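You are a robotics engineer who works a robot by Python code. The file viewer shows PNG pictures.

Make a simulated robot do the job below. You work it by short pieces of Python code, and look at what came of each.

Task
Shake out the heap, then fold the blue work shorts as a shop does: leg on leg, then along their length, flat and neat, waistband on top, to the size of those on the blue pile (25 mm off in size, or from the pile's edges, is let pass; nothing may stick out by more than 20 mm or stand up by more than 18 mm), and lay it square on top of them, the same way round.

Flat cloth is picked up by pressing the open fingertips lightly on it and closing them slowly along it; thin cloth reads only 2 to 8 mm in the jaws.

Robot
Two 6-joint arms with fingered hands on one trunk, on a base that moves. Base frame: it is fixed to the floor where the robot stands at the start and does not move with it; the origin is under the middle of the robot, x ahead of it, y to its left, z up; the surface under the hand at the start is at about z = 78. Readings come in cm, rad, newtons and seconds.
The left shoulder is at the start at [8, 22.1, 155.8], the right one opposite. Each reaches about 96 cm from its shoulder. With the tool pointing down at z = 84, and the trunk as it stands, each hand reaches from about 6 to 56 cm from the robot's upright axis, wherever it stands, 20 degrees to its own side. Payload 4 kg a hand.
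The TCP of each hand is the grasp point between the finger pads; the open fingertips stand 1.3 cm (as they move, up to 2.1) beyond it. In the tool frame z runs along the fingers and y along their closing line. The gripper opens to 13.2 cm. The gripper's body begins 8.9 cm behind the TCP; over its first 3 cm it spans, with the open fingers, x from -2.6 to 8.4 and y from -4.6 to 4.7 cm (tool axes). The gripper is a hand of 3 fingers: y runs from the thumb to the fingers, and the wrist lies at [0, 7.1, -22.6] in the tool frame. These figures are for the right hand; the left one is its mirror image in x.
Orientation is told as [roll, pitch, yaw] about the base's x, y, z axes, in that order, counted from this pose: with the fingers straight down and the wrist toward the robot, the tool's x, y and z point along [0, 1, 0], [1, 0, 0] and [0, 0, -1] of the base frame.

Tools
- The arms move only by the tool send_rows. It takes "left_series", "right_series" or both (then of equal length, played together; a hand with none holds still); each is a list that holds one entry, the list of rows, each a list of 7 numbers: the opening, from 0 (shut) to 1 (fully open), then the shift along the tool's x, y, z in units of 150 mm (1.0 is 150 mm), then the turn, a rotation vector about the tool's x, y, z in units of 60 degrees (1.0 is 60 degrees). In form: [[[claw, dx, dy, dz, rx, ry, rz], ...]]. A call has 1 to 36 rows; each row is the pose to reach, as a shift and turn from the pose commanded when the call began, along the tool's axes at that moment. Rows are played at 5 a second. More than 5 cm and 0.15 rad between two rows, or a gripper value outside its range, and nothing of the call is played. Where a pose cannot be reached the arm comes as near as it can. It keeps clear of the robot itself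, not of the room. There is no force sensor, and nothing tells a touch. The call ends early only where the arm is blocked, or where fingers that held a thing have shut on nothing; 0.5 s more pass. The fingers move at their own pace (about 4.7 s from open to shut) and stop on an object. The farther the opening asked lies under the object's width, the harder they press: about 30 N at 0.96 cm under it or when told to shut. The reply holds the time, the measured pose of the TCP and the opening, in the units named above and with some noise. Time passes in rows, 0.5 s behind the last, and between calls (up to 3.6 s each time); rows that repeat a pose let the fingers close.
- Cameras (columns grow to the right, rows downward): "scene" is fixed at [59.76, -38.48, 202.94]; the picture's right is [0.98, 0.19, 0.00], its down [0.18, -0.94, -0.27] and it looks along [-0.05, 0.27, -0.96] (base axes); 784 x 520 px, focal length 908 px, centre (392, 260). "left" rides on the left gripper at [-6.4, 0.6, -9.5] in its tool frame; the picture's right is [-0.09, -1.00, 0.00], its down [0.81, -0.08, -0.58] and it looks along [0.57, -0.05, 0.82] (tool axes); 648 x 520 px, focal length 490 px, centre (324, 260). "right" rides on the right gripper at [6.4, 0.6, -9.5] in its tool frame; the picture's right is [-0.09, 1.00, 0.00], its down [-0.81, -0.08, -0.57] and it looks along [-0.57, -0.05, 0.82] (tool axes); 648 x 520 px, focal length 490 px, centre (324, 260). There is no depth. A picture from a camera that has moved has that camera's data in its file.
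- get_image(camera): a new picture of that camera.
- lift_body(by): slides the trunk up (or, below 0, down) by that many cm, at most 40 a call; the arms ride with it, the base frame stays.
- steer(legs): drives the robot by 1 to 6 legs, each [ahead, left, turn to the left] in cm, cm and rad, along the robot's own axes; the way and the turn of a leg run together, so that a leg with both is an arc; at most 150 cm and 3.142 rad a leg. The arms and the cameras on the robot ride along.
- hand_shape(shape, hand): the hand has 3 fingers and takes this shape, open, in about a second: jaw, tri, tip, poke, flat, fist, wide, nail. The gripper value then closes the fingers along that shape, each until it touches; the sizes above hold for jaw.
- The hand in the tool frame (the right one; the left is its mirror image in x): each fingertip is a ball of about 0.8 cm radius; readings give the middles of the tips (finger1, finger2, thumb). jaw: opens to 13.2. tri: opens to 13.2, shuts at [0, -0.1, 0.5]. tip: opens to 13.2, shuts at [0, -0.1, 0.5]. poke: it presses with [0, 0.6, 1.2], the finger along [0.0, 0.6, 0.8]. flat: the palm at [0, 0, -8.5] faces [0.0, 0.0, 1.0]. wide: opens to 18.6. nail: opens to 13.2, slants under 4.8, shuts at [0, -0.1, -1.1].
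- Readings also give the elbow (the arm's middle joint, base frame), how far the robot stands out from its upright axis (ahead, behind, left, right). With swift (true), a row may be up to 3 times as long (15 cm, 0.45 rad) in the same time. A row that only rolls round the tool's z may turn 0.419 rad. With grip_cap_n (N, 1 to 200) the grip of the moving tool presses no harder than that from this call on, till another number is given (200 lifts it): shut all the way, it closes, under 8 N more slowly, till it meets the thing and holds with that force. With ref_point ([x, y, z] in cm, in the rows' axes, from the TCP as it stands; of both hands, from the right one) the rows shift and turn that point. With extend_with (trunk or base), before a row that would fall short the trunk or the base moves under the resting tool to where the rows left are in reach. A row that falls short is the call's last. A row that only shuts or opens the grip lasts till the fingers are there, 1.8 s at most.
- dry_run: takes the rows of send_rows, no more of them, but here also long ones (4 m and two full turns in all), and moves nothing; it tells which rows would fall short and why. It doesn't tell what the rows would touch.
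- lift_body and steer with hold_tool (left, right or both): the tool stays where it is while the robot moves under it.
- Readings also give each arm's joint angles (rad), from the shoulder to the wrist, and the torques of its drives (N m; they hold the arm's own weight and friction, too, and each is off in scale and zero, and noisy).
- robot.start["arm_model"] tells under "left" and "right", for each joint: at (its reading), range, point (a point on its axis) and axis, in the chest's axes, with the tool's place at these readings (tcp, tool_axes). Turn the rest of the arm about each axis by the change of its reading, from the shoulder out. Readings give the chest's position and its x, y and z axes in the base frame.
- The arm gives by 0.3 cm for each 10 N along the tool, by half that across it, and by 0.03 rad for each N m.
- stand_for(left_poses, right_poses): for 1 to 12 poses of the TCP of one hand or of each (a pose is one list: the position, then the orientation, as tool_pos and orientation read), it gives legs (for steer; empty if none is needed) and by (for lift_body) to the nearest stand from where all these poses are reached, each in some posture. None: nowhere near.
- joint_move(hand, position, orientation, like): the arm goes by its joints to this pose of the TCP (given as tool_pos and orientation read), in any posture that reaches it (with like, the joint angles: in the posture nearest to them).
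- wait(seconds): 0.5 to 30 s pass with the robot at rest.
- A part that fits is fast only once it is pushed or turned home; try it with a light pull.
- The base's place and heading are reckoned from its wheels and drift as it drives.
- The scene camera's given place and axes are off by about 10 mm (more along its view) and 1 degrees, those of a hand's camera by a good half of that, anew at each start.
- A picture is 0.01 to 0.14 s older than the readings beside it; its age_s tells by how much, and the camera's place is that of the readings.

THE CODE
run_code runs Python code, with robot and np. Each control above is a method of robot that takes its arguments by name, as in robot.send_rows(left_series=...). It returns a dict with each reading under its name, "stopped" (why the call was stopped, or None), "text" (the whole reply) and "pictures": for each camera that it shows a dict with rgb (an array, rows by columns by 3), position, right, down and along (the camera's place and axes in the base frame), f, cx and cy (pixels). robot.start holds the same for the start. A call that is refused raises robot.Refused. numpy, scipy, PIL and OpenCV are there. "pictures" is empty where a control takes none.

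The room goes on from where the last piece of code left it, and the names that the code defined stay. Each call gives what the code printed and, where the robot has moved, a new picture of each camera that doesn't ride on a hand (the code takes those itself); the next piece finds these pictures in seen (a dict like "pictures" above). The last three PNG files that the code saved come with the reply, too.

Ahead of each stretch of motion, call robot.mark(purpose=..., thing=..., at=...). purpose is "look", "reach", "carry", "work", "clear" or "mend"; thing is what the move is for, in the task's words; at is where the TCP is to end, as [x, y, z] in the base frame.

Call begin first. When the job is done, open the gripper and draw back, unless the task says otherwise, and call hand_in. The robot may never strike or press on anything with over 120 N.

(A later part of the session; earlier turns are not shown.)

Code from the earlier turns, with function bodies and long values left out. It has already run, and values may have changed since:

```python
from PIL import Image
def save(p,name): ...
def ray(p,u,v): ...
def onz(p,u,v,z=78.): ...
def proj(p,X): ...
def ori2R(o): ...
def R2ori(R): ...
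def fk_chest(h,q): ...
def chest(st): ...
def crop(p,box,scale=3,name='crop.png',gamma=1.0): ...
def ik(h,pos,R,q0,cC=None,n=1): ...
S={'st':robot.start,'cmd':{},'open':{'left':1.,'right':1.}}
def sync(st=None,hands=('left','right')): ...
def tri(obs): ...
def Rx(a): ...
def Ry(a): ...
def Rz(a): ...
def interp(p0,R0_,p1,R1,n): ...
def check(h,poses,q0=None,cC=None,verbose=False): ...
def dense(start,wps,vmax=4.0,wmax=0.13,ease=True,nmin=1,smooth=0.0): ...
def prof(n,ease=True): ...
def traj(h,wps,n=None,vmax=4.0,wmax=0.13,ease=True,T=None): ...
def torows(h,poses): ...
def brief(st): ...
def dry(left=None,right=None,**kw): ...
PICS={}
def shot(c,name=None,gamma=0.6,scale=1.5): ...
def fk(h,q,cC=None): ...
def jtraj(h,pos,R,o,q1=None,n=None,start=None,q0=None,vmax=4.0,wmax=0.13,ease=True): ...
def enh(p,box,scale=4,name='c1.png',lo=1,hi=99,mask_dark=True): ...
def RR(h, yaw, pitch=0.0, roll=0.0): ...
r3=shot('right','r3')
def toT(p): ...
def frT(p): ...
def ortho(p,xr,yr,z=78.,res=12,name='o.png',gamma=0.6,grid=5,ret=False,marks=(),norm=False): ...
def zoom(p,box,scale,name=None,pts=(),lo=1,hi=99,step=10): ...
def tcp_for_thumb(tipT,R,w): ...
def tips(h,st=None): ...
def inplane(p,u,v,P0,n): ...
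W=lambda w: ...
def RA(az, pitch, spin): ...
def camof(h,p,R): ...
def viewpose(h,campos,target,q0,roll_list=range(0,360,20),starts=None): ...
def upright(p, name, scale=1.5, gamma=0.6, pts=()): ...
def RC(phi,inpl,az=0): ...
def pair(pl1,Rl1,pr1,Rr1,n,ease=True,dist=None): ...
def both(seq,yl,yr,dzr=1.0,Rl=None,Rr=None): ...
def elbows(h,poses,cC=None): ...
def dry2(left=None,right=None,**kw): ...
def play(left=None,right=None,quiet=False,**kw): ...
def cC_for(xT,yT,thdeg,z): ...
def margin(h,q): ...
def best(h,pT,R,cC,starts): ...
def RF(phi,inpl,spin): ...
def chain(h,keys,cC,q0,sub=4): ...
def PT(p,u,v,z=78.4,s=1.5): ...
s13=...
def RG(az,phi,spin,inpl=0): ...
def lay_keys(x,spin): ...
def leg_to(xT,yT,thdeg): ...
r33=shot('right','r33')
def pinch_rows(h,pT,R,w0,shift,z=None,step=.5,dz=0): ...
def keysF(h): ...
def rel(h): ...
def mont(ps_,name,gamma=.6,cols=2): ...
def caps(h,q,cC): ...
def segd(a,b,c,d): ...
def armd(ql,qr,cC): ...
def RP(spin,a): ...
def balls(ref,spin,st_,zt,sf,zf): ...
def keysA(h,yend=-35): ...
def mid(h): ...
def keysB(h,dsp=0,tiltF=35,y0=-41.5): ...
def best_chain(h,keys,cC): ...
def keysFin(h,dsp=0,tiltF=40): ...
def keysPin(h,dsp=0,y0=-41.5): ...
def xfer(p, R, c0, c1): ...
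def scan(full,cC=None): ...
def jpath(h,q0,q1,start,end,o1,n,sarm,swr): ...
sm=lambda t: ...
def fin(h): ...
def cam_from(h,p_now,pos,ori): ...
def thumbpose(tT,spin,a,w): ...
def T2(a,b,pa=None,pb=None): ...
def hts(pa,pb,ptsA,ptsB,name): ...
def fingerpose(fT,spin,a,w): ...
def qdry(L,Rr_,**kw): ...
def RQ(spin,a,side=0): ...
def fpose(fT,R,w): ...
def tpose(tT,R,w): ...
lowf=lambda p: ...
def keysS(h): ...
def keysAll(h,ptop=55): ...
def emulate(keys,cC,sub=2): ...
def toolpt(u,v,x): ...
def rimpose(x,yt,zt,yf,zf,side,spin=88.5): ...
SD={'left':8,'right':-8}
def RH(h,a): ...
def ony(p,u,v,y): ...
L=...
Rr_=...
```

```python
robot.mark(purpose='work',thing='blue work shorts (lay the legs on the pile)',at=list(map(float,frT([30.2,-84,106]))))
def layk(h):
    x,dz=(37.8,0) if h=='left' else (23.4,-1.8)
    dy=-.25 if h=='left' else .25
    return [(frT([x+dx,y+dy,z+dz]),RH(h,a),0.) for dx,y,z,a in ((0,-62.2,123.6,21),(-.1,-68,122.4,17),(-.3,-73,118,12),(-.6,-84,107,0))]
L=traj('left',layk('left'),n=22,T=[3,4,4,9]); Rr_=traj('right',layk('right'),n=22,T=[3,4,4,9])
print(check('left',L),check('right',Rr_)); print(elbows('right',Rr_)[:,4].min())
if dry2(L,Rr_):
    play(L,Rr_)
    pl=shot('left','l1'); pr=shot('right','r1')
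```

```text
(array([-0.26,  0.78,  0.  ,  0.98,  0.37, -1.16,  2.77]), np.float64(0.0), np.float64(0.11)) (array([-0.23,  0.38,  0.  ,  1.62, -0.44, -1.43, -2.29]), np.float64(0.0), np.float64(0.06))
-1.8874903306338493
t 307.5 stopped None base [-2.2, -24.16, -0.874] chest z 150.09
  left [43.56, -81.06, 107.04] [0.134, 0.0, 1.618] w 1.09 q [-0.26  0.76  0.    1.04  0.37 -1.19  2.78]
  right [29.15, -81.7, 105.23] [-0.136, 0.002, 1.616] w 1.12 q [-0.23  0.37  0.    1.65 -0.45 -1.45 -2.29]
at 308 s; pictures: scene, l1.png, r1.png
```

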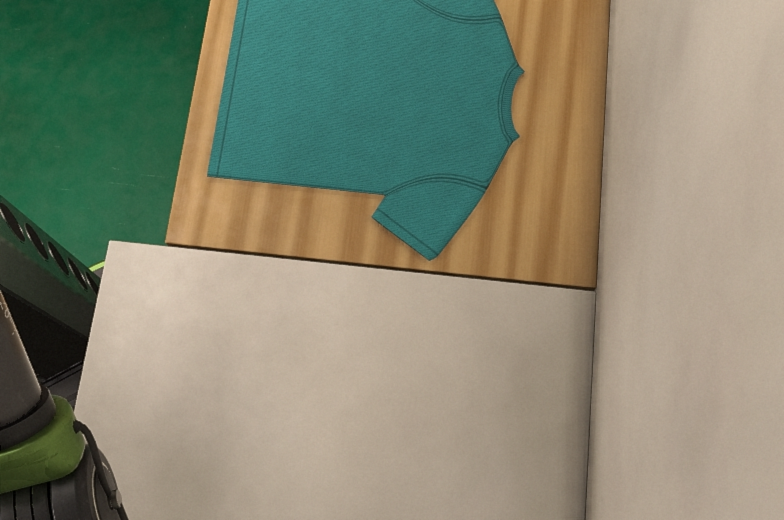

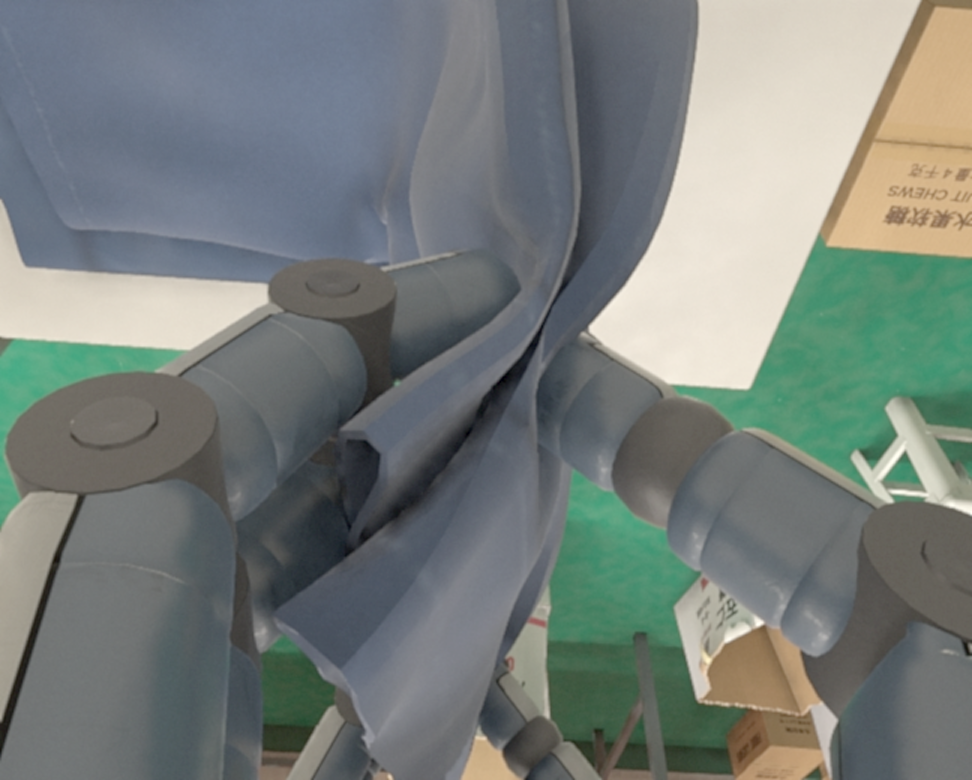

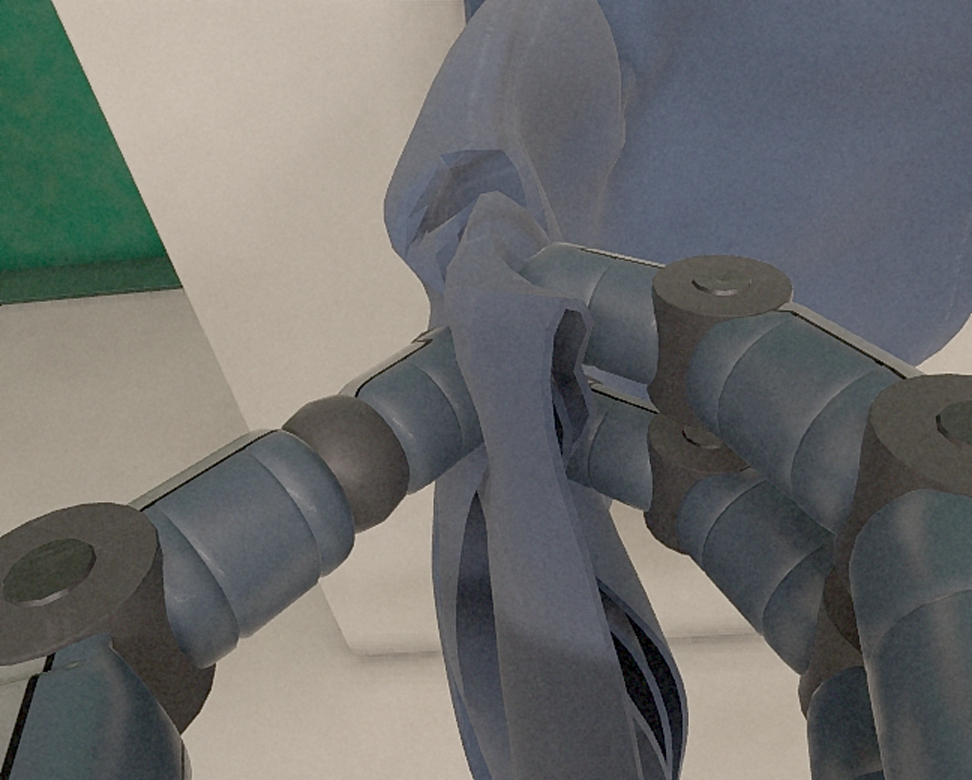

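```python
print('hem corner',PT(pl,68,227,81.6),'hem',PT(pl,0,100,81.6),'stitch',PT(pl,3,30,81.6),PT(pl,80,215,81.6))
print('pile corner',PT(pl,25,265,80.7),PT(pl,280,282,80.7),PT(pl,0,200,80.7))
print('inseam',PT(pl,180,238,81.7),PT(pl,300,260,81.9))
print('R far edge',PT(pr,970,315,81.2),PT(pr,945,348,81.2),PT(pr,920,366,81.2),'pile nose',PT(pr,465,15,80.6))
ortho(pl,(14,44),(-90,-52),z=81.5,res=22,name='o1.png'); ortho(pr,(22,58),(-90,-52),z=81.5,res=22,name='o2.png')
```

```text
hem corner [ 23.4  -62.62  81.6 ] hem [ 30.04 -61.62  81.6 ] stitch [ 33.19 -62.95  81.6 ] [ 24.17 -63.48  81.6 ]
pile corner [ 20.18 -58.82  80.7 ] [ 20.03 -73.09  80.7 ] [ 24.24 -58.98  80.7 ]
inseam [ 23.2  -68.44  81.7 ] [ 22.39 -74.72  81.9 ]
R far edge [ 43.19 -58.92  81.2 ] [ 45.5 -59.6  81.2] [ 46.76 -60.66  81.2 ] pile nose [ 24.45 -84.67  80.6 ]
at 308 s; pictures: o1.png, o2.png
```

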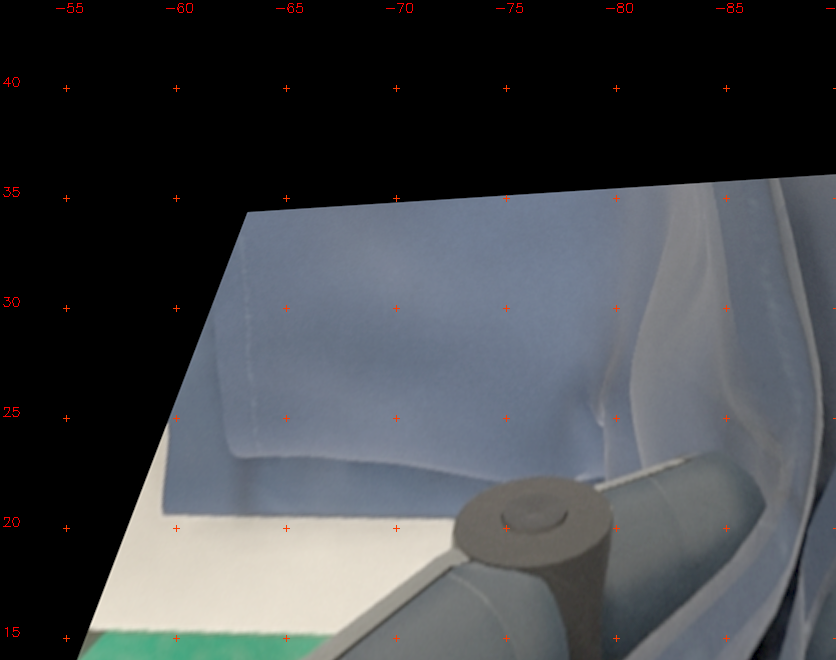

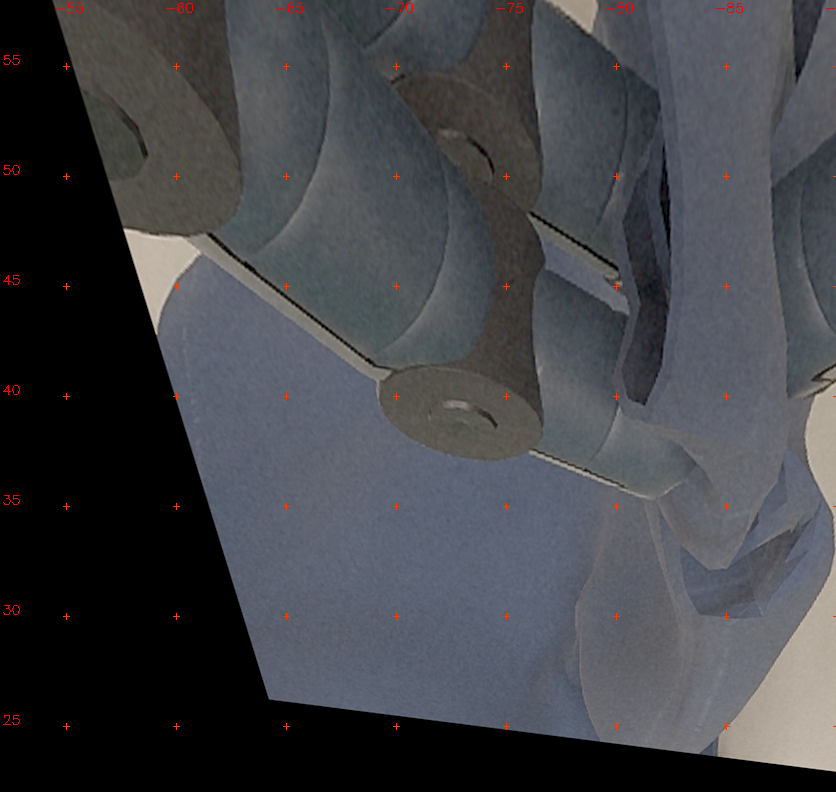

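```python
L=traj('left',[(frT([36.1,-85.3,113.8]),RH('left',0),0.)],n=7); Rr_=traj('right',[(frT([21.9,-84.5,110.8]),RH('right',0),0.)],n=7)
print(check('left',L),check('right',Rr_))
if dry2(L,Rr_):
    play(L,Rr_)
    pl=shot('left','l1'); pr=shot('right','r1')
    a=ortho(pl,(14,58),(-90,-52),z=81.5,res=16,name='o1.png'); b=ortho(pr,(14,58),(-90,-52),z=81.5,res=16,name='o2.png')
    Image.fromarray(np.hstack([np.array(Image.open('o1.png')),np.array(Image.open('o2.png'))])).save('o3.png')
    import os; os.remove('o1.png'); os.remove('o2.png')
```

```text
(array([-0.28,  0.84,  0.  ,  1.08,  0.34, -1.3 ,  2.85]), np.float64(0.0), np.float64(0.04)) (array([-0.21,  0.43,  0.  ,  1.72, -0.42, -1.56, -2.37]), np.float64(0.0), np.float64(0.02))
t 309.3 stopped None base [-2.2, -24.16, -0.874] chest z 150.08
  left [42.5, -82.22, 113.8] [0.134, -0.002, 1.618] w 1.09 q [-0.29  0.83  0.    1.12  0.34 -1.32  2.86]
  right [28.35, -82.38, 110.89] [-0.138, 0.002, 1.618] w 1.12 q [-0.21  0.42  0.    1.74 -0.43 -1.58 -2.37]
at 310 s; pictures: scene, l1.png, r1.png, o3.png
```

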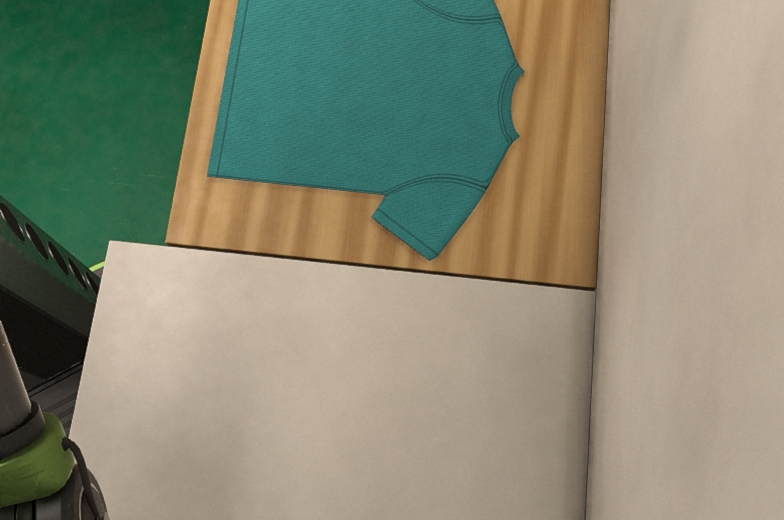

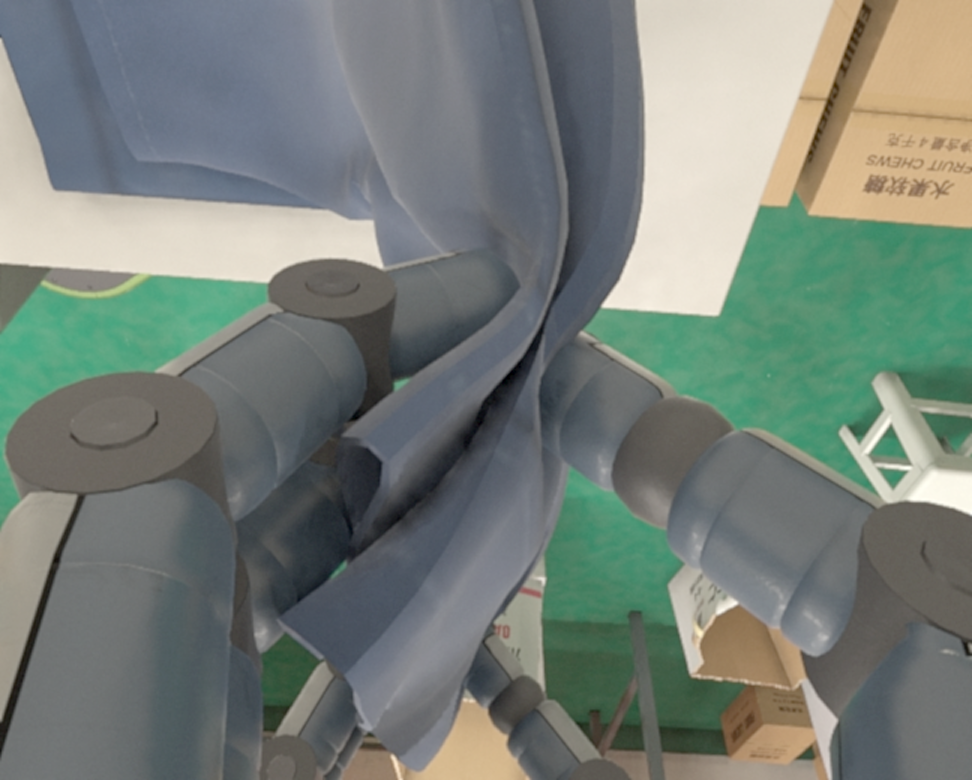

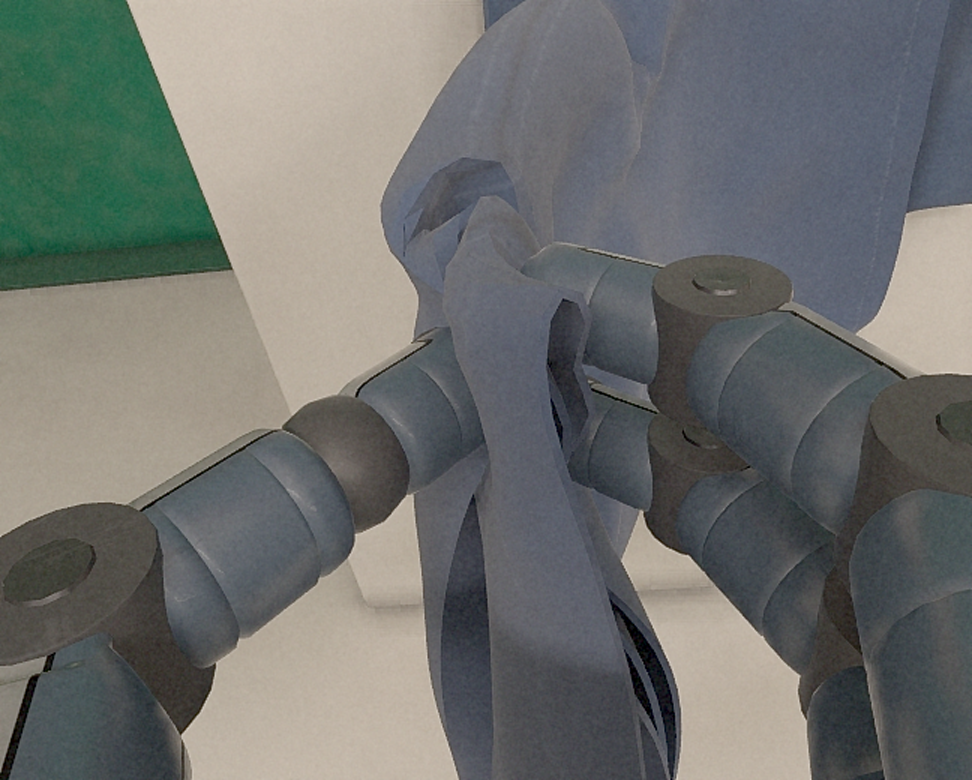

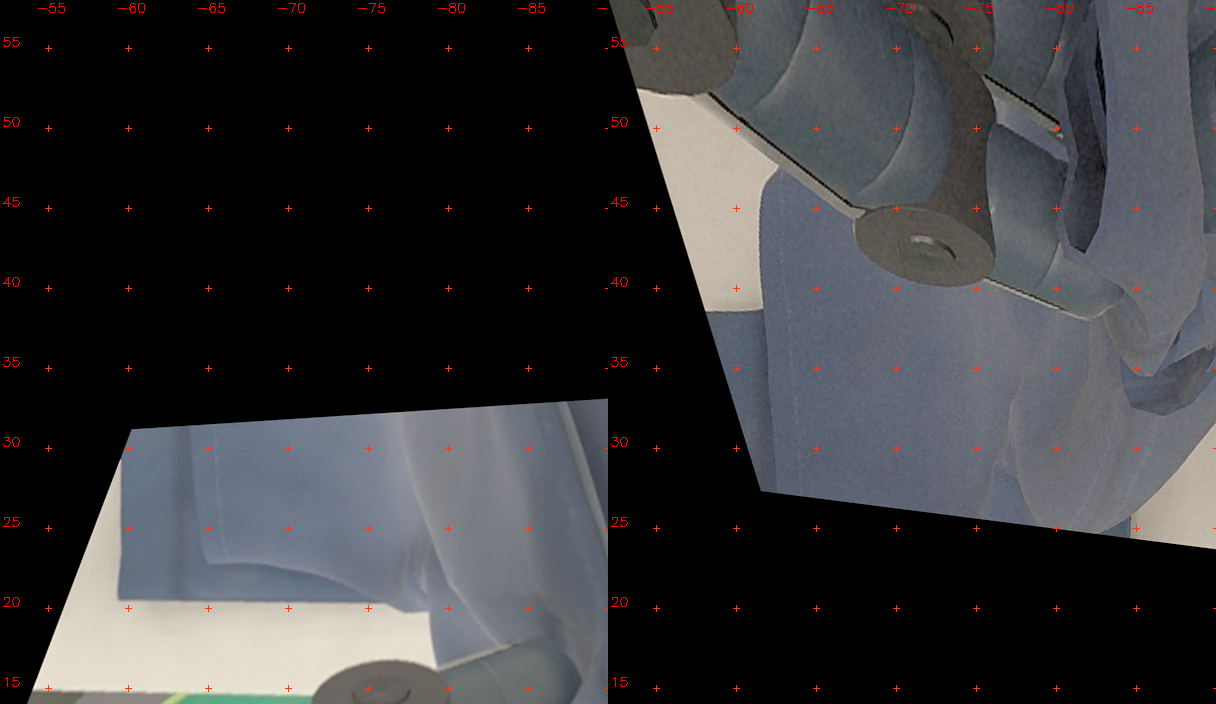

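```python
pl=shot('left','a_l'); pr=shot('right','a_r'); brief(S['st']); print(tips('left'),tips('right')); print(toT(pl['position']),toT(pr['position']), SD)
```

```text
t 309.3 stopped None base [-2.2, -24.16, -0.874] chest z 150.08
  left [42.5, -82.22, 113.8] [0.134, -0.002, 1.618] w 1.09 q [-0.29  0.83  0.    1.12  0.34 -1.32  2.86]
  right [28.35, -82.38, 110.89] [-0.138, 0.002, 1.618] w 1.12 q [-0.21  0.42  0.    1.74 -0.43 -1.58 -2.37]
[[ 37.12 -84.3  113.21]
 [ 34.74 -84.43 113.6 ]
 [ 35.87 -85.95 113.8 ]] [[ 20.73 -83.22 110.3 ]
 [ 23.12 -83.21 110.66]
 [ 21.83 -84.96 110.83]]
[ 43.68 -84.88 122.34] [ 14.3  -83.58 119.51] {'left': 8, 'right': -8}
at 310 s; pictures: a_l.png, a_r.png
```

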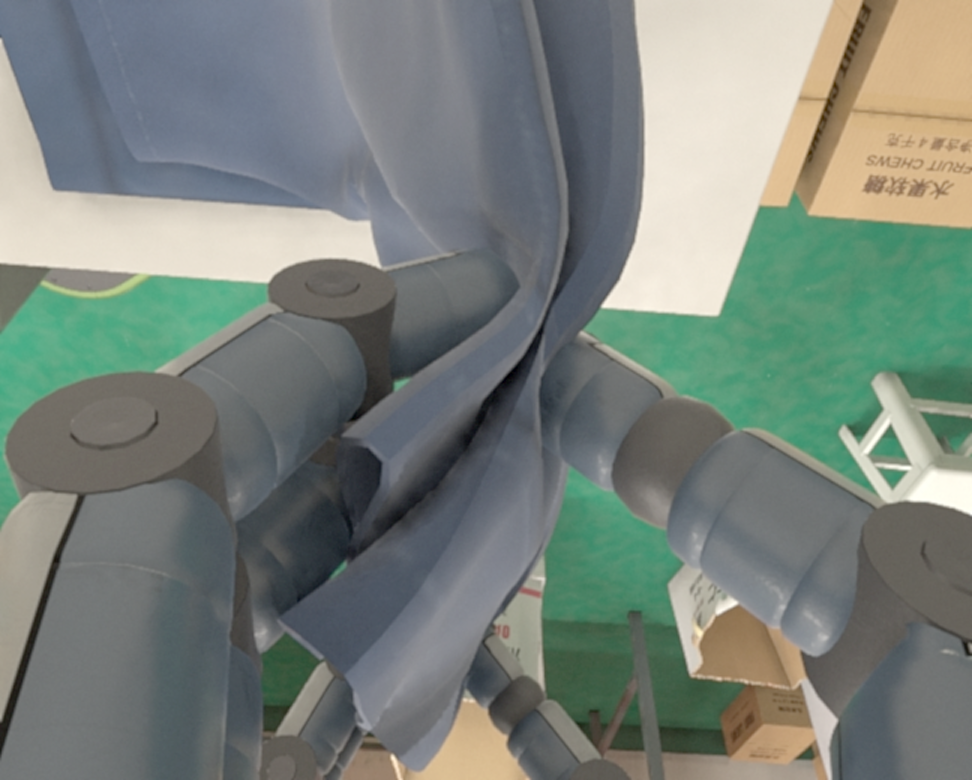

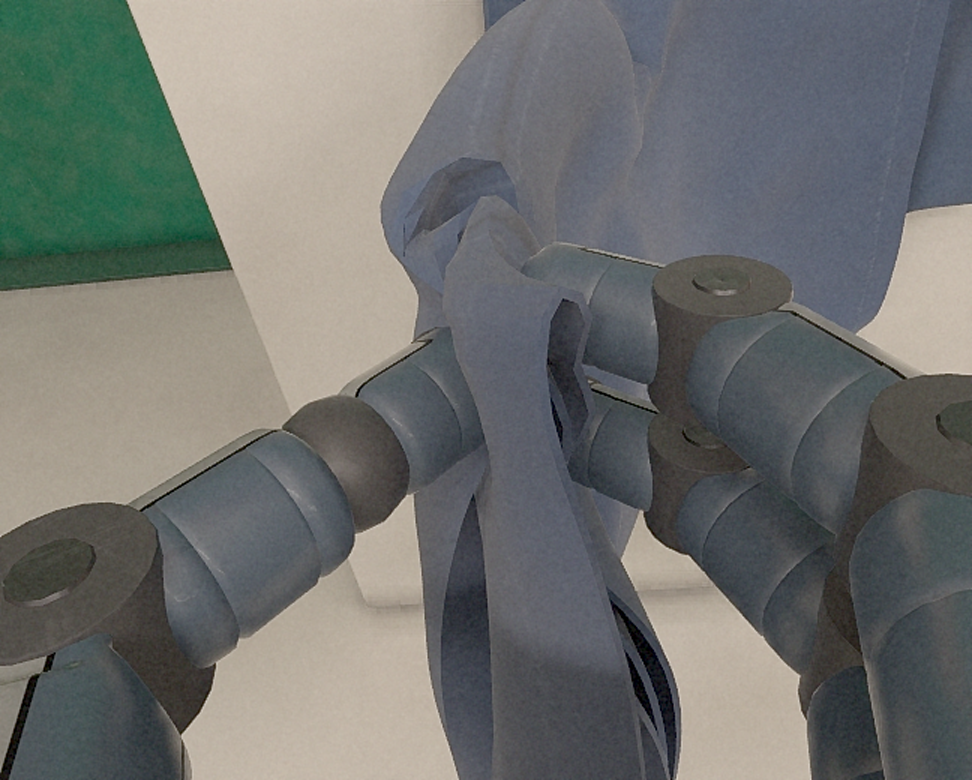

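```python
ortho(pl,(10,60),(-95,-50),z=81.3,res=16,name='ol.png'); ortho(pr,(10,60),(-95,-50),z=81.3,res=16,name='or.png')
```

```text
at 310 s; pictures: ol.png, or.png
```

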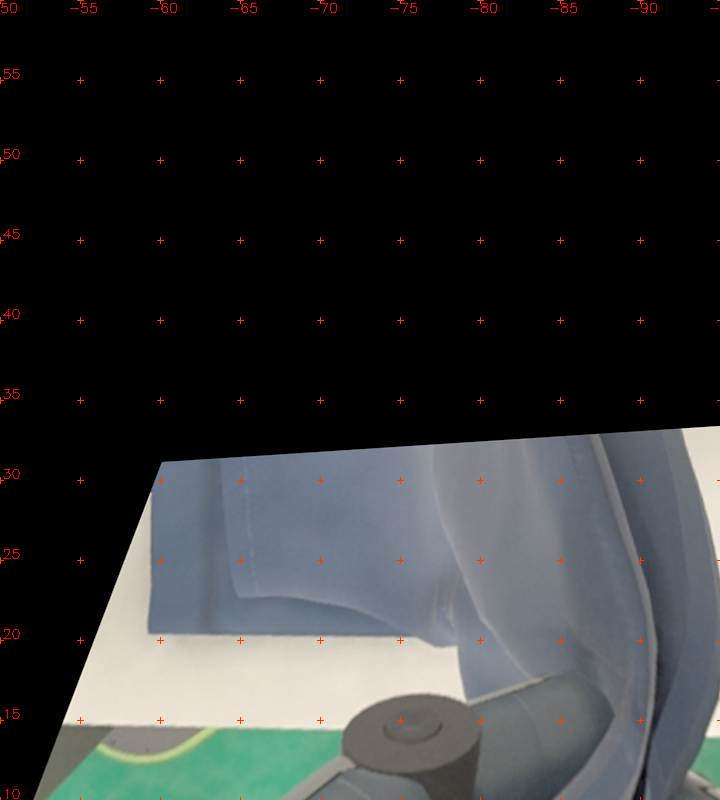

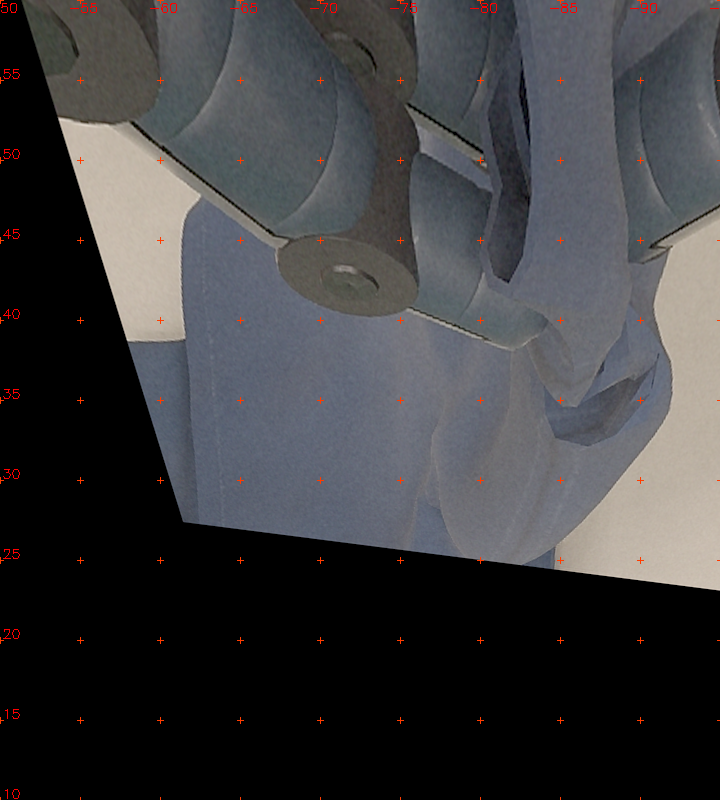

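```python
pl1=frT(np.array([35.9,-88.0,114.8])); pr1=frT(np.array([21.9,-85.6,111.2]))
A,B=pair(pl1,RH('left',0),pr1,RH('right',0),5)
print(np.linalg.norm(pl1-pr1),np.linalg.norm(S['cmd']['left'][0]-S['cmd']['right'][0]))
o,q=scan({'left':A,'right':B}); print(np.round(o,2))
if dry2(A,B):
    robot.mark(purpose='work',thing='blue work shorts',at=np.round(pl1,1).tolist())
    st=play(A,B)
    pl=shot('left','a_l'); pr=shot('right','a_r')
    ortho(pl,(10,60),(-95,-50),z=81.3,res=16,name='ol.png'); ortho(pr,(10,60),(-95,-50),z=81.3,res=16,name='or.png')
```

```text
14.653327267211363 14.5354738484853
[[  7.65   0.     0.   110.85]
 [  7.67   0.     0.   110.94]
 [  7.68   0.     0.   111.06]
 [  7.69   0.     0.   111.15]
 [  7.69   0.     0.   111.2 ]]
t 311.4 stopped None base [-2.2, -24.16, -0.874] chest z 150.08
  left [42.49, -84.92, 114.78] [0.134, -0.002, 1.618] w 1.07 q [-0.3   0.92  0.    0.96  0.33 -1.26  2.85]
  right [28.49, -83.55, 111.28] [-0.138, 0.002, 1.616] w 1.12 q [-0.2   0.44  0.    1.72 -0.42 -1.57 -2.38]
at 312 s; pictures: scene, a_r.png, ol.png, or.png
```

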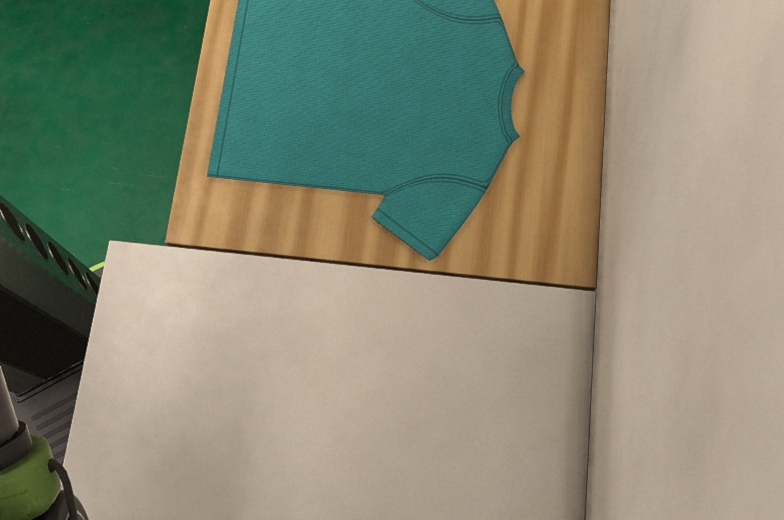

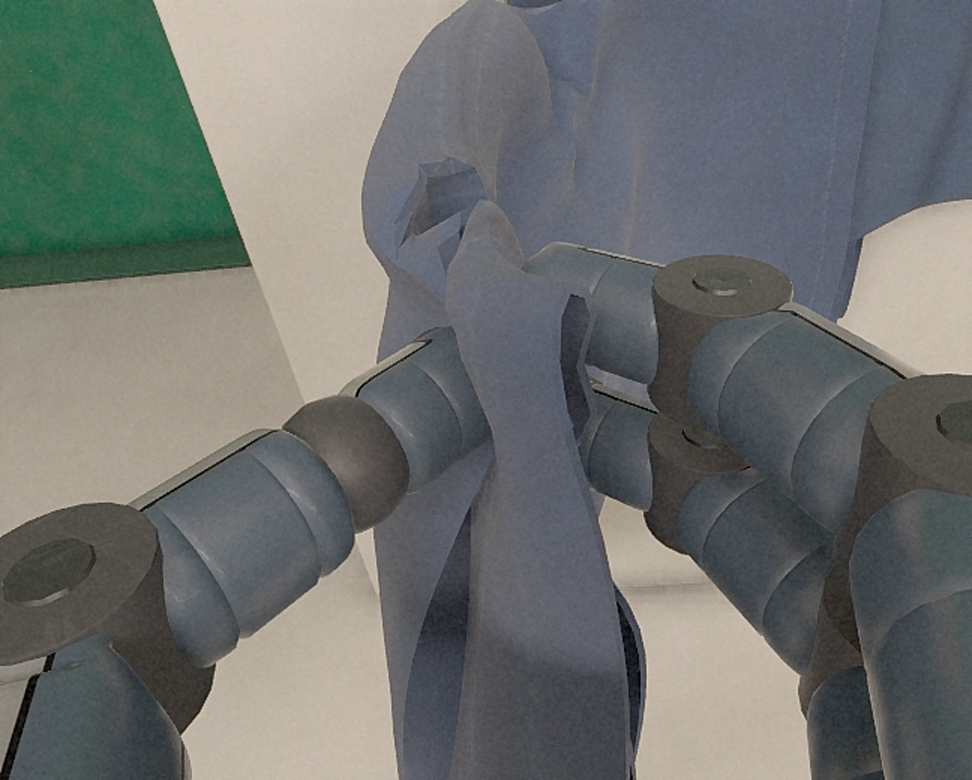

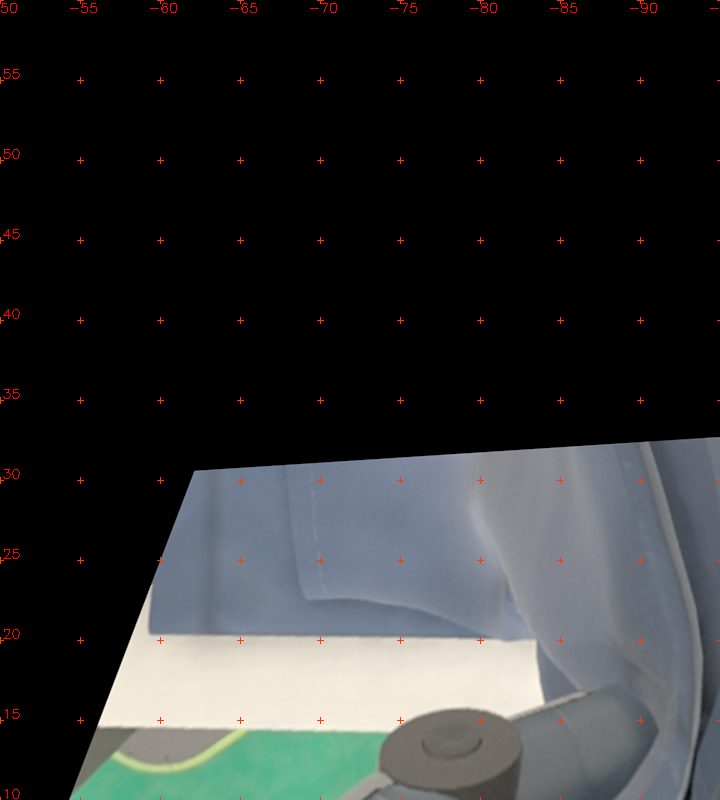

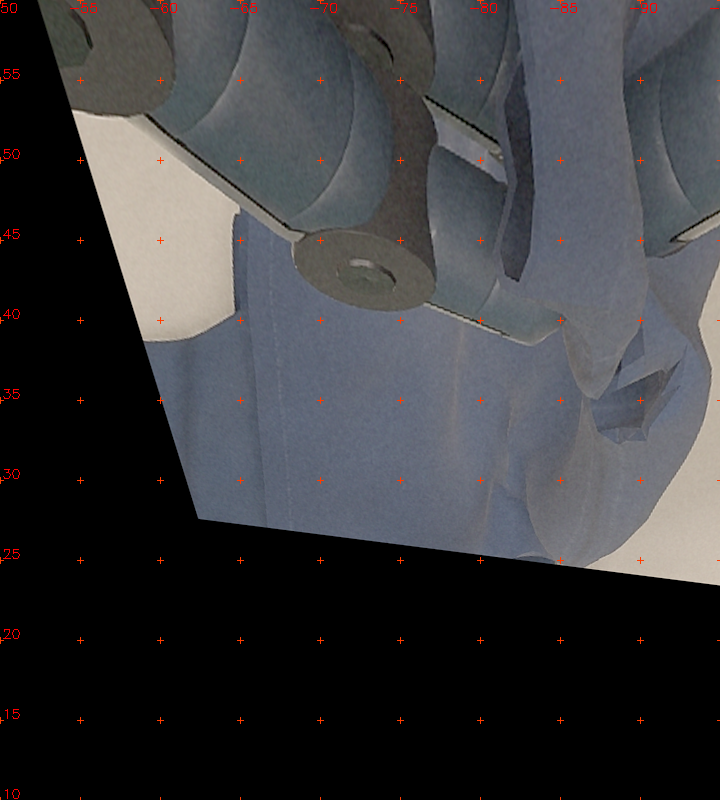

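View /tmp/o3.png

```text
The path /tmp/o3.png does not exist. Please provide a valid path.
```

```python
import os
print(os.getcwd())
for k_,p in PICS.items():
    print(k_,np.round(toT(p['position']),1),np.round(p['along'],2))
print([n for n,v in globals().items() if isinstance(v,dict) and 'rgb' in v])
```

```text
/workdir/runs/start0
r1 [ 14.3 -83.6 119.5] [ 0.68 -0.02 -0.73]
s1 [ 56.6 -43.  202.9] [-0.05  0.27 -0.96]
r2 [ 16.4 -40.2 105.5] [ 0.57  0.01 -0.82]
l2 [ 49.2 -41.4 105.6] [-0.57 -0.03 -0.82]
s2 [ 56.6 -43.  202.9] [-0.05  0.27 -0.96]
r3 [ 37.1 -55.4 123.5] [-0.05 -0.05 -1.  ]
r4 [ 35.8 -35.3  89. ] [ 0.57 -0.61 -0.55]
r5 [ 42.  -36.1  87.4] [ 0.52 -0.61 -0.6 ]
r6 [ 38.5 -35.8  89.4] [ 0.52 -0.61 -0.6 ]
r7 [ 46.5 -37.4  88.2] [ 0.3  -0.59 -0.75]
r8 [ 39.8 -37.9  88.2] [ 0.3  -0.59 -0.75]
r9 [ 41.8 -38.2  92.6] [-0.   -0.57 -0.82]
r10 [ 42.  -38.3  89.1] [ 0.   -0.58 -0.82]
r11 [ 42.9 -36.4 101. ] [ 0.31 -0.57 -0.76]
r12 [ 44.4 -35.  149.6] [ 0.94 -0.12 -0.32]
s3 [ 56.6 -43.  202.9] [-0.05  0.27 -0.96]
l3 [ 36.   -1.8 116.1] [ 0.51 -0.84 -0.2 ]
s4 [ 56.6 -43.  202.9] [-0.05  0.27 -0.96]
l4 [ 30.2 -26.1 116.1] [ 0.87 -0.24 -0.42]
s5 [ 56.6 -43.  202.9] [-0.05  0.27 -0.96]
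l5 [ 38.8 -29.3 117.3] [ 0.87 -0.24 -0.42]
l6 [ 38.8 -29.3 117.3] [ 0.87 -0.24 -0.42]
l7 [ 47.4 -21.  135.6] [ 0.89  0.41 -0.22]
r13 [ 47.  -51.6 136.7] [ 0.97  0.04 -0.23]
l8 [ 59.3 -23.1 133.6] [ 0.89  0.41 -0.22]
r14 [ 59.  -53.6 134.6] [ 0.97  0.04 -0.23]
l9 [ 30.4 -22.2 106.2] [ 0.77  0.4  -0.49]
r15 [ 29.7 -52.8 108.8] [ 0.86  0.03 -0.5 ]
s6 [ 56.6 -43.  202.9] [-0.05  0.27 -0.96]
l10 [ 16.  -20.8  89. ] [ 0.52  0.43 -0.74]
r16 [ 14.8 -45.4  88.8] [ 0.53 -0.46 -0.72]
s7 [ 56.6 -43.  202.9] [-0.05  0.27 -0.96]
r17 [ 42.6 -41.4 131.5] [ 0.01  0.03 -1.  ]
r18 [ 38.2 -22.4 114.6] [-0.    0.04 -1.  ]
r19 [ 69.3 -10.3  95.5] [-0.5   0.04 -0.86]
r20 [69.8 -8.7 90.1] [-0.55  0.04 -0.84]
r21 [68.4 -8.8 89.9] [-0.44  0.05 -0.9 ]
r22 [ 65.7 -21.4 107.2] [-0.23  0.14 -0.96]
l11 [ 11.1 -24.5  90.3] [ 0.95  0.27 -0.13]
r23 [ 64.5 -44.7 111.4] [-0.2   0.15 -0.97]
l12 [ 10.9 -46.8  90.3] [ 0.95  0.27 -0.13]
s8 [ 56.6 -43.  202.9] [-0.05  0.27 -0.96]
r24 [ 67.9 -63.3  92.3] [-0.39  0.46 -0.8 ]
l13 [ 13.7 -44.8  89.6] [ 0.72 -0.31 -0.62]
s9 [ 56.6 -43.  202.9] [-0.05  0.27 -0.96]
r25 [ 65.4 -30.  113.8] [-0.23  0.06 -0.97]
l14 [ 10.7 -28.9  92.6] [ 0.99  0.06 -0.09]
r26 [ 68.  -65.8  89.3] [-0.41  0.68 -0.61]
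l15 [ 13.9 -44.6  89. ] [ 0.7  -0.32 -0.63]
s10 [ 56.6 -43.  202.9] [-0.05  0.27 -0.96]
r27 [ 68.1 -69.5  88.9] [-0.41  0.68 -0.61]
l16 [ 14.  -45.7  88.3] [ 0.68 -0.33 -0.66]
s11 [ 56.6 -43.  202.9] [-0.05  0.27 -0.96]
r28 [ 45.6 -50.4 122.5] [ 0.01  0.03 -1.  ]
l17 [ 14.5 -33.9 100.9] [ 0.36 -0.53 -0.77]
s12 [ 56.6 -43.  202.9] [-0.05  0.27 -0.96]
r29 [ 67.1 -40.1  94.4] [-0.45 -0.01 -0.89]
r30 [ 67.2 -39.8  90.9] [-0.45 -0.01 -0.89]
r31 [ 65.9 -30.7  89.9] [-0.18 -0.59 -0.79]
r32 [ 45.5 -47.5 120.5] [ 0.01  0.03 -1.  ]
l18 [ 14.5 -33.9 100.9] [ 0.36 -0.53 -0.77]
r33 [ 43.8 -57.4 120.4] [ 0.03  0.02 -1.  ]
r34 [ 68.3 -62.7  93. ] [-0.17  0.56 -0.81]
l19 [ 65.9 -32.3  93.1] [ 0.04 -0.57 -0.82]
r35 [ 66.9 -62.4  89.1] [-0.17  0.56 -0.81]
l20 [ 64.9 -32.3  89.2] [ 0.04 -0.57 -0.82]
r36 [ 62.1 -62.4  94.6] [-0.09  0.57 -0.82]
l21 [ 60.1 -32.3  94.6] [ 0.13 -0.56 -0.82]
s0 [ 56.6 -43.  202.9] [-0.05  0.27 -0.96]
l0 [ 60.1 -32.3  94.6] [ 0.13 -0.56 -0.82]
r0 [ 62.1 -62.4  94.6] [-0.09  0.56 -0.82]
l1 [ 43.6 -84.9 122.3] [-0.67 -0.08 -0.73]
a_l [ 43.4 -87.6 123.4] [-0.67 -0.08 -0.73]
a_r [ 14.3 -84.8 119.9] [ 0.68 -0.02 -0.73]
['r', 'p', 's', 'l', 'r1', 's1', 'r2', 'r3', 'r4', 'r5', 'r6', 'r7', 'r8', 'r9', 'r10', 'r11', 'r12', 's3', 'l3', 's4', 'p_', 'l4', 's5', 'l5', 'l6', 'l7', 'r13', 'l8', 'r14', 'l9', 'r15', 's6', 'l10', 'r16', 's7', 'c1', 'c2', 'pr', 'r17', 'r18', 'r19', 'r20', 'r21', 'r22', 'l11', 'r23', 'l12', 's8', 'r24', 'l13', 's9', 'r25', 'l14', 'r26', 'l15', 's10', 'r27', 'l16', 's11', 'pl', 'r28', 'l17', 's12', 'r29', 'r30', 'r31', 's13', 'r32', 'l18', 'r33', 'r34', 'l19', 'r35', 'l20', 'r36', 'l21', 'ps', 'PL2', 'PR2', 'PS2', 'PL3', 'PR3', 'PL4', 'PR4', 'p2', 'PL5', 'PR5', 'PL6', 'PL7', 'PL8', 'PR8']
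at 312 s; pictures: none, as the robot has not moved
```

```python
for n in ['PL2','PR2','PL3','PR3','PL4','PR4','PL5','PR5','PL6','PL7','PL8','PR8']:
    p=globals()[n]; print(n,np.round(toT(p['position']),1),np.round(p['along'],2))
ortho(PICS['s13'] if 's13' in PICS else s13,(10,80),(-55,0),z=79,res=12,name='m1.png')
ortho(r33,(10,80),(-90,-10),z=79,res=10,name='m2.png')
ortho(r3,(10,60),(-95,-45),z=80.8,res=14,name='m3.png')
```

```text
PL2 [ 31.7   2.7 121.7] [ 0.01 -0.57 -0.82]
PR2 [ 29.1 -30.  121.8] [ 0.01  0.57 -0.82]
PL3 [ 49.1 -41.4 121.8] [-0.57 -0.03 -0.82]
PR3 [ 16.3 -40.3 121.8] [ 0.57  0.01 -0.82]
PL4 [ 49.2 -41.4 105.6] [-0.57 -0.03 -0.82]
PR4 [ 16.4 -40.2 105.5] [ 0.57  0.01 -0.82]
PL5 [ 54.5 -72.5 111.5] [-0.57 -0.1  -0.82]
PR5 [ 13.7 -72.6 111.5] [ 0.57 -0.01 -0.82]
PL6 [ 42.6 -54.7  88. ] [-0.87 -0.28 -0.41]
PL7 [ 42.6 -58.5  88. ] [-0.87 -0.27 -0.41]
PL8 [ 48.7 -51.6 108.7] [-0.67 -0.32 -0.68]
PR8 [ 13.3 -51.6 108.9] [ 0.7  -0.23 -0.68]
at 312 s; pictures: m1.png, m2.png, m3.png
```

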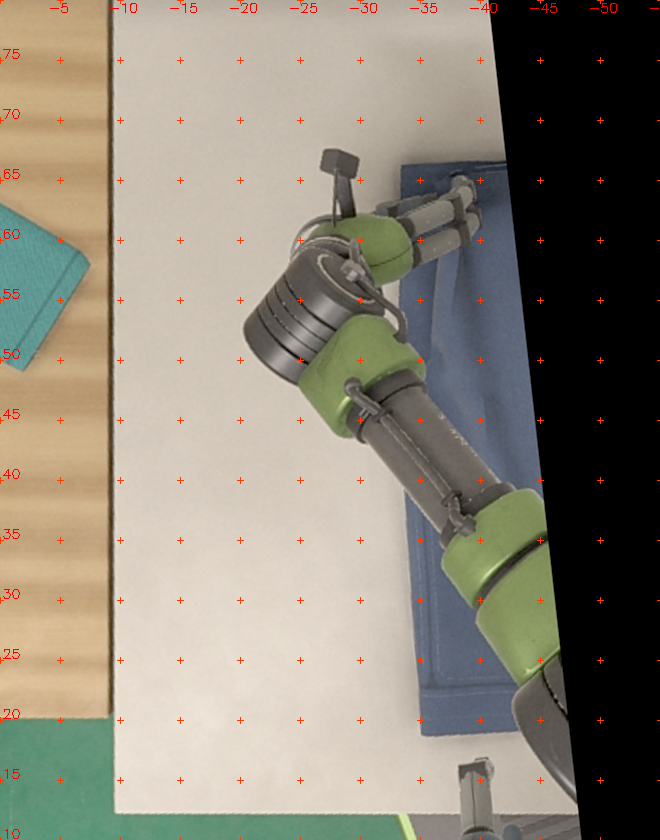

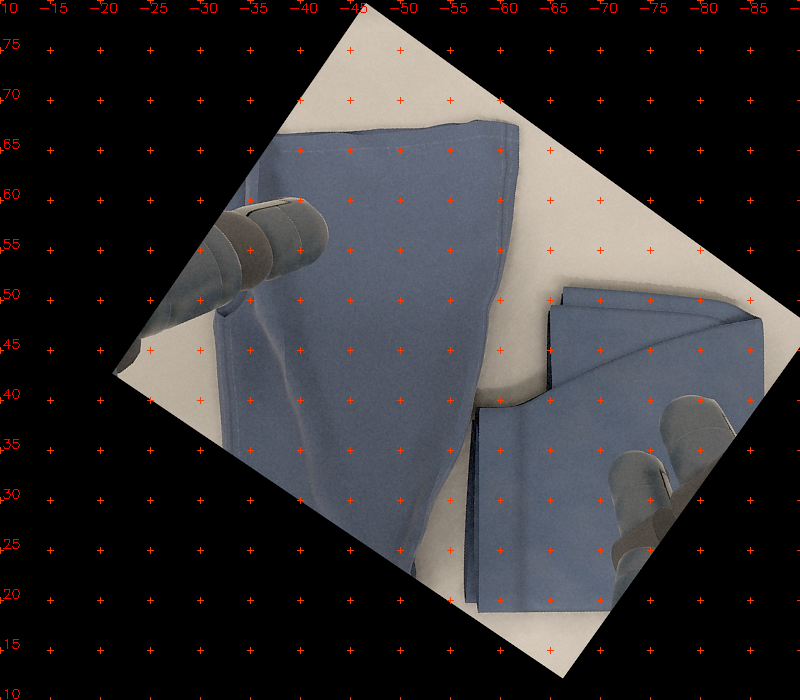

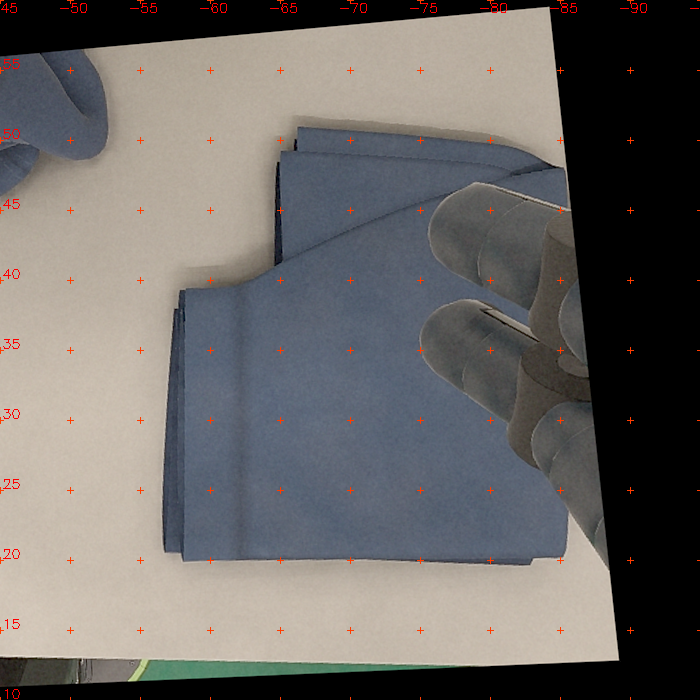

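```python
from scipy.interpolate import splprep,splev
def fold_path(h,yn,ye,xe,ze=83.3,n=27):
    p0=toT(S['cmd'][h][0]); L=ye-yn
    pts=[p0[1:],[(p0[1]+yn)/2+.5,(p0[2]+ze+L)/2]]
    for s_ in (.12,.3,.5,.7,.88,1.):
        pts.append([yn+L*s_,ze+(L-1)*(1-s_**1.3)**(1/1.3)])
    pts=np.array(pts); tck,u=splprep(pts.T,s=0.3,k=3)
    uu=np.linspace(0,1,400); c=np.array(splev(uu,tck)).T
    c+=np.outer(1-uu,pts[0]-c[0])+np.outer(uu,pts[-1]-c[-1])
    d=np.r_[0,np.cumsum(np.linalg.norm(np.diff(c,axis=0),axis=1))]; out=[]
    for t in np.clip(prof(n,True),0,1):
        y,z=[np.interp(t*d[-1],d,c[:,j]) for j in (0,1)]
        a=45*sm(np.clip((t-.2)/.72,0,1))
        out.append((frT(np.array([p0[0]+(xe-p0[0])*t,y,z])),RH(h,a),S['open'][h]))
    return out
A=fold_path('left',-85.2,-62.0,36.6); B=fold_path('right',-85.8,-63.2,21.7)
for a_,b_ in zip(A,B): print(np.round(toT(a_[0]),1),np.round(toT(b_[0]),1),round(np.linalg.norm(a_[0]-b_[0]),2))
o,q=scan({'left':A,'right':B}); print(np.round(o,2).T); print(dry2(A,B))
```

```text
[ 35.9 -87.8 114.2] [ 21.9 -85.6 110.6] 14.62
[ 35.9 -87.4 112.9] [ 21.9 -85.5 109.5] 14.58
[ 36.  -86.7 111.4] [ 21.9 -85.2 108. ] 14.56
[ 36. -86. 110.] [ 21.9 -84.7 106.7] 14.54
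[ 36.  -85.2 108.5] [ 21.9 -84.  105.4] 14.53
[ 36.  -84.3 107.2] [ 21.9 -83.1 104.3] 14.52
[ 36.1 -83.3 105.9] [ 21.9 -82.  103.3] 14.51
[ 36.1 -82.2 104.7] [ 21.8 -80.9 102.4] 14.5
[ 36.1 -81.  103.6] [ 21.8 -79.8 101.5] 14.49
[ 36.2 -79.7 102.5] [ 21.8 -78.6 100.6] 14.49
[ 36.2 -78.4 101.5] [ 21.8 -77.4  99.8] 14.5
[ 36.2 -77.1 100.6] [ 21.8 -76.2  99. ] 14.51
[ 36.2 -75.7  99.7] [ 21.8 -75.   98.1] 14.53
[ 36.3 -74.4  98.7] [ 21.8 -73.9  97.2] 14.55
[ 36.3 -73.1  97.7] [ 21.8 -72.8  96.3] 14.58
[ 36.3 -71.9  96.6] [ 21.8 -71.7  95.3] 14.6
[ 36.3 -70.7  95.5] [ 21.8 -70.7  94.3] 14.63
[ 36.4 -69.5  94.4] [ 21.8 -69.7  93.2] 14.66
[ 36.4 -68.4  93.2] [ 21.8 -68.7  92.1] 14.69
[ 36.4 -67.3  91.9] [ 21.7 -67.8  91. ] 14.72
[ 36.5 -66.3  90.6] [ 21.7 -66.9  89.8] 14.75
[ 36.5 -65.4  89.3] [ 21.7 -66.1  88.6] 14.78
[ 36.5 -64.5  87.9] [ 21.7 -65.3  87.4] 14.82
[ 36.5 -63.6  86.5] [ 21.7 -64.6  86.2] 14.86
[ 36.6 -62.9  85.1] [ 21.7 -63.9  84.9] 14.9
[ 36.6 -62.3  83.9] [ 21.7 -63.4  83.8] 14.93
[ 36.6 -62.   83.3] [ 21.7 -63.2  83.3] 14.95
[[  7.67   7.65   7.63   7.63   7.63   7.63   7.63   7.63   7.64   7.65   7.66   7.68   7.7    7.72   7.75   7.77   7.8    7.83   7.74   7.6    7.5    7.44
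    7.41   7.42   7.46   7.51   7.54]
 [  0.     0.     0.     0.     0.     0.     0.     0.     0.     0.     0.     0.     0.     0.     0.     0.     0.     0.     0.     0.     0.     0.
    0.     0.     0.     0.     0.  ]
 [  0.     0.     0.     0.     0.     0.     0.01   0.02   0.03   0.04   0.05   0.05   0.06   0.06   0.06   0.06   0.06   0.06   0.06   0.05   0.04   0.03
    0.02   0.01   0.     0.     0.  ]
 [110.62 109.46 108.04 106.69 105.45 104.32 103.3  102.37 101.49 100.64  99.81  98.96  98.1   97.2   96.26  95.28  94.27  93.22  92.12  91.    89.84  88.64
   87.42  86.16  84.88  83.83  83.3 ]]
True
at 312 s; pictures: scene
```

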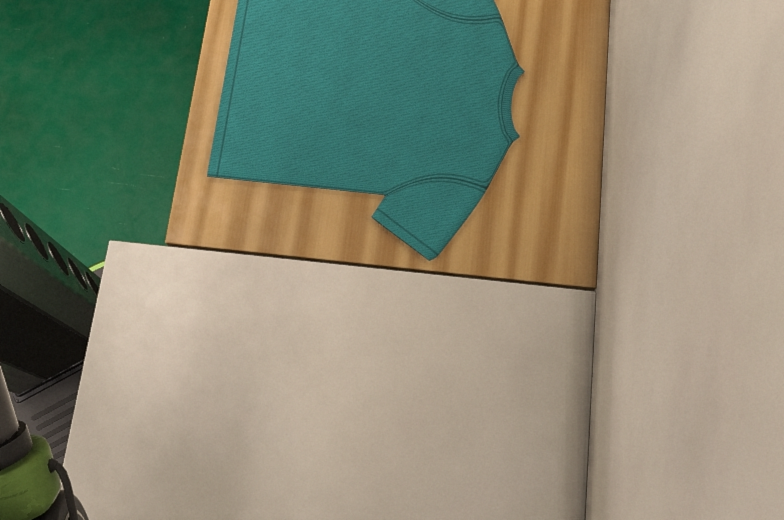

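```python
robot.mark(purpose='work',thing='blue work shorts',at=np.round(A[-1][0],1).tolist())
FA,FB=A,B
st=play(A[:21],B[:21])
pl=shot('left','b_l'); pr=shot('right','b_r')
```

```text
t 316.5 stopped None base [-2.2, -24.16, -0.874] chest z 150.09
  left [41.52, -63.18, 90.69] [0.14, 0.723, 1.623] w 1.09 q [ 0.03 -0.04  0.    1.44  1.54 -0.77  1.57]
  right [26.95, -64.87, 89.99] [-0.141, 0.721, 1.62] w 1.1 q [-0.87  0.    0.    1.37 -1.46 -1.38 -1.29]
at 317 s; pictures: scene, b_l.png, b_r.png
```

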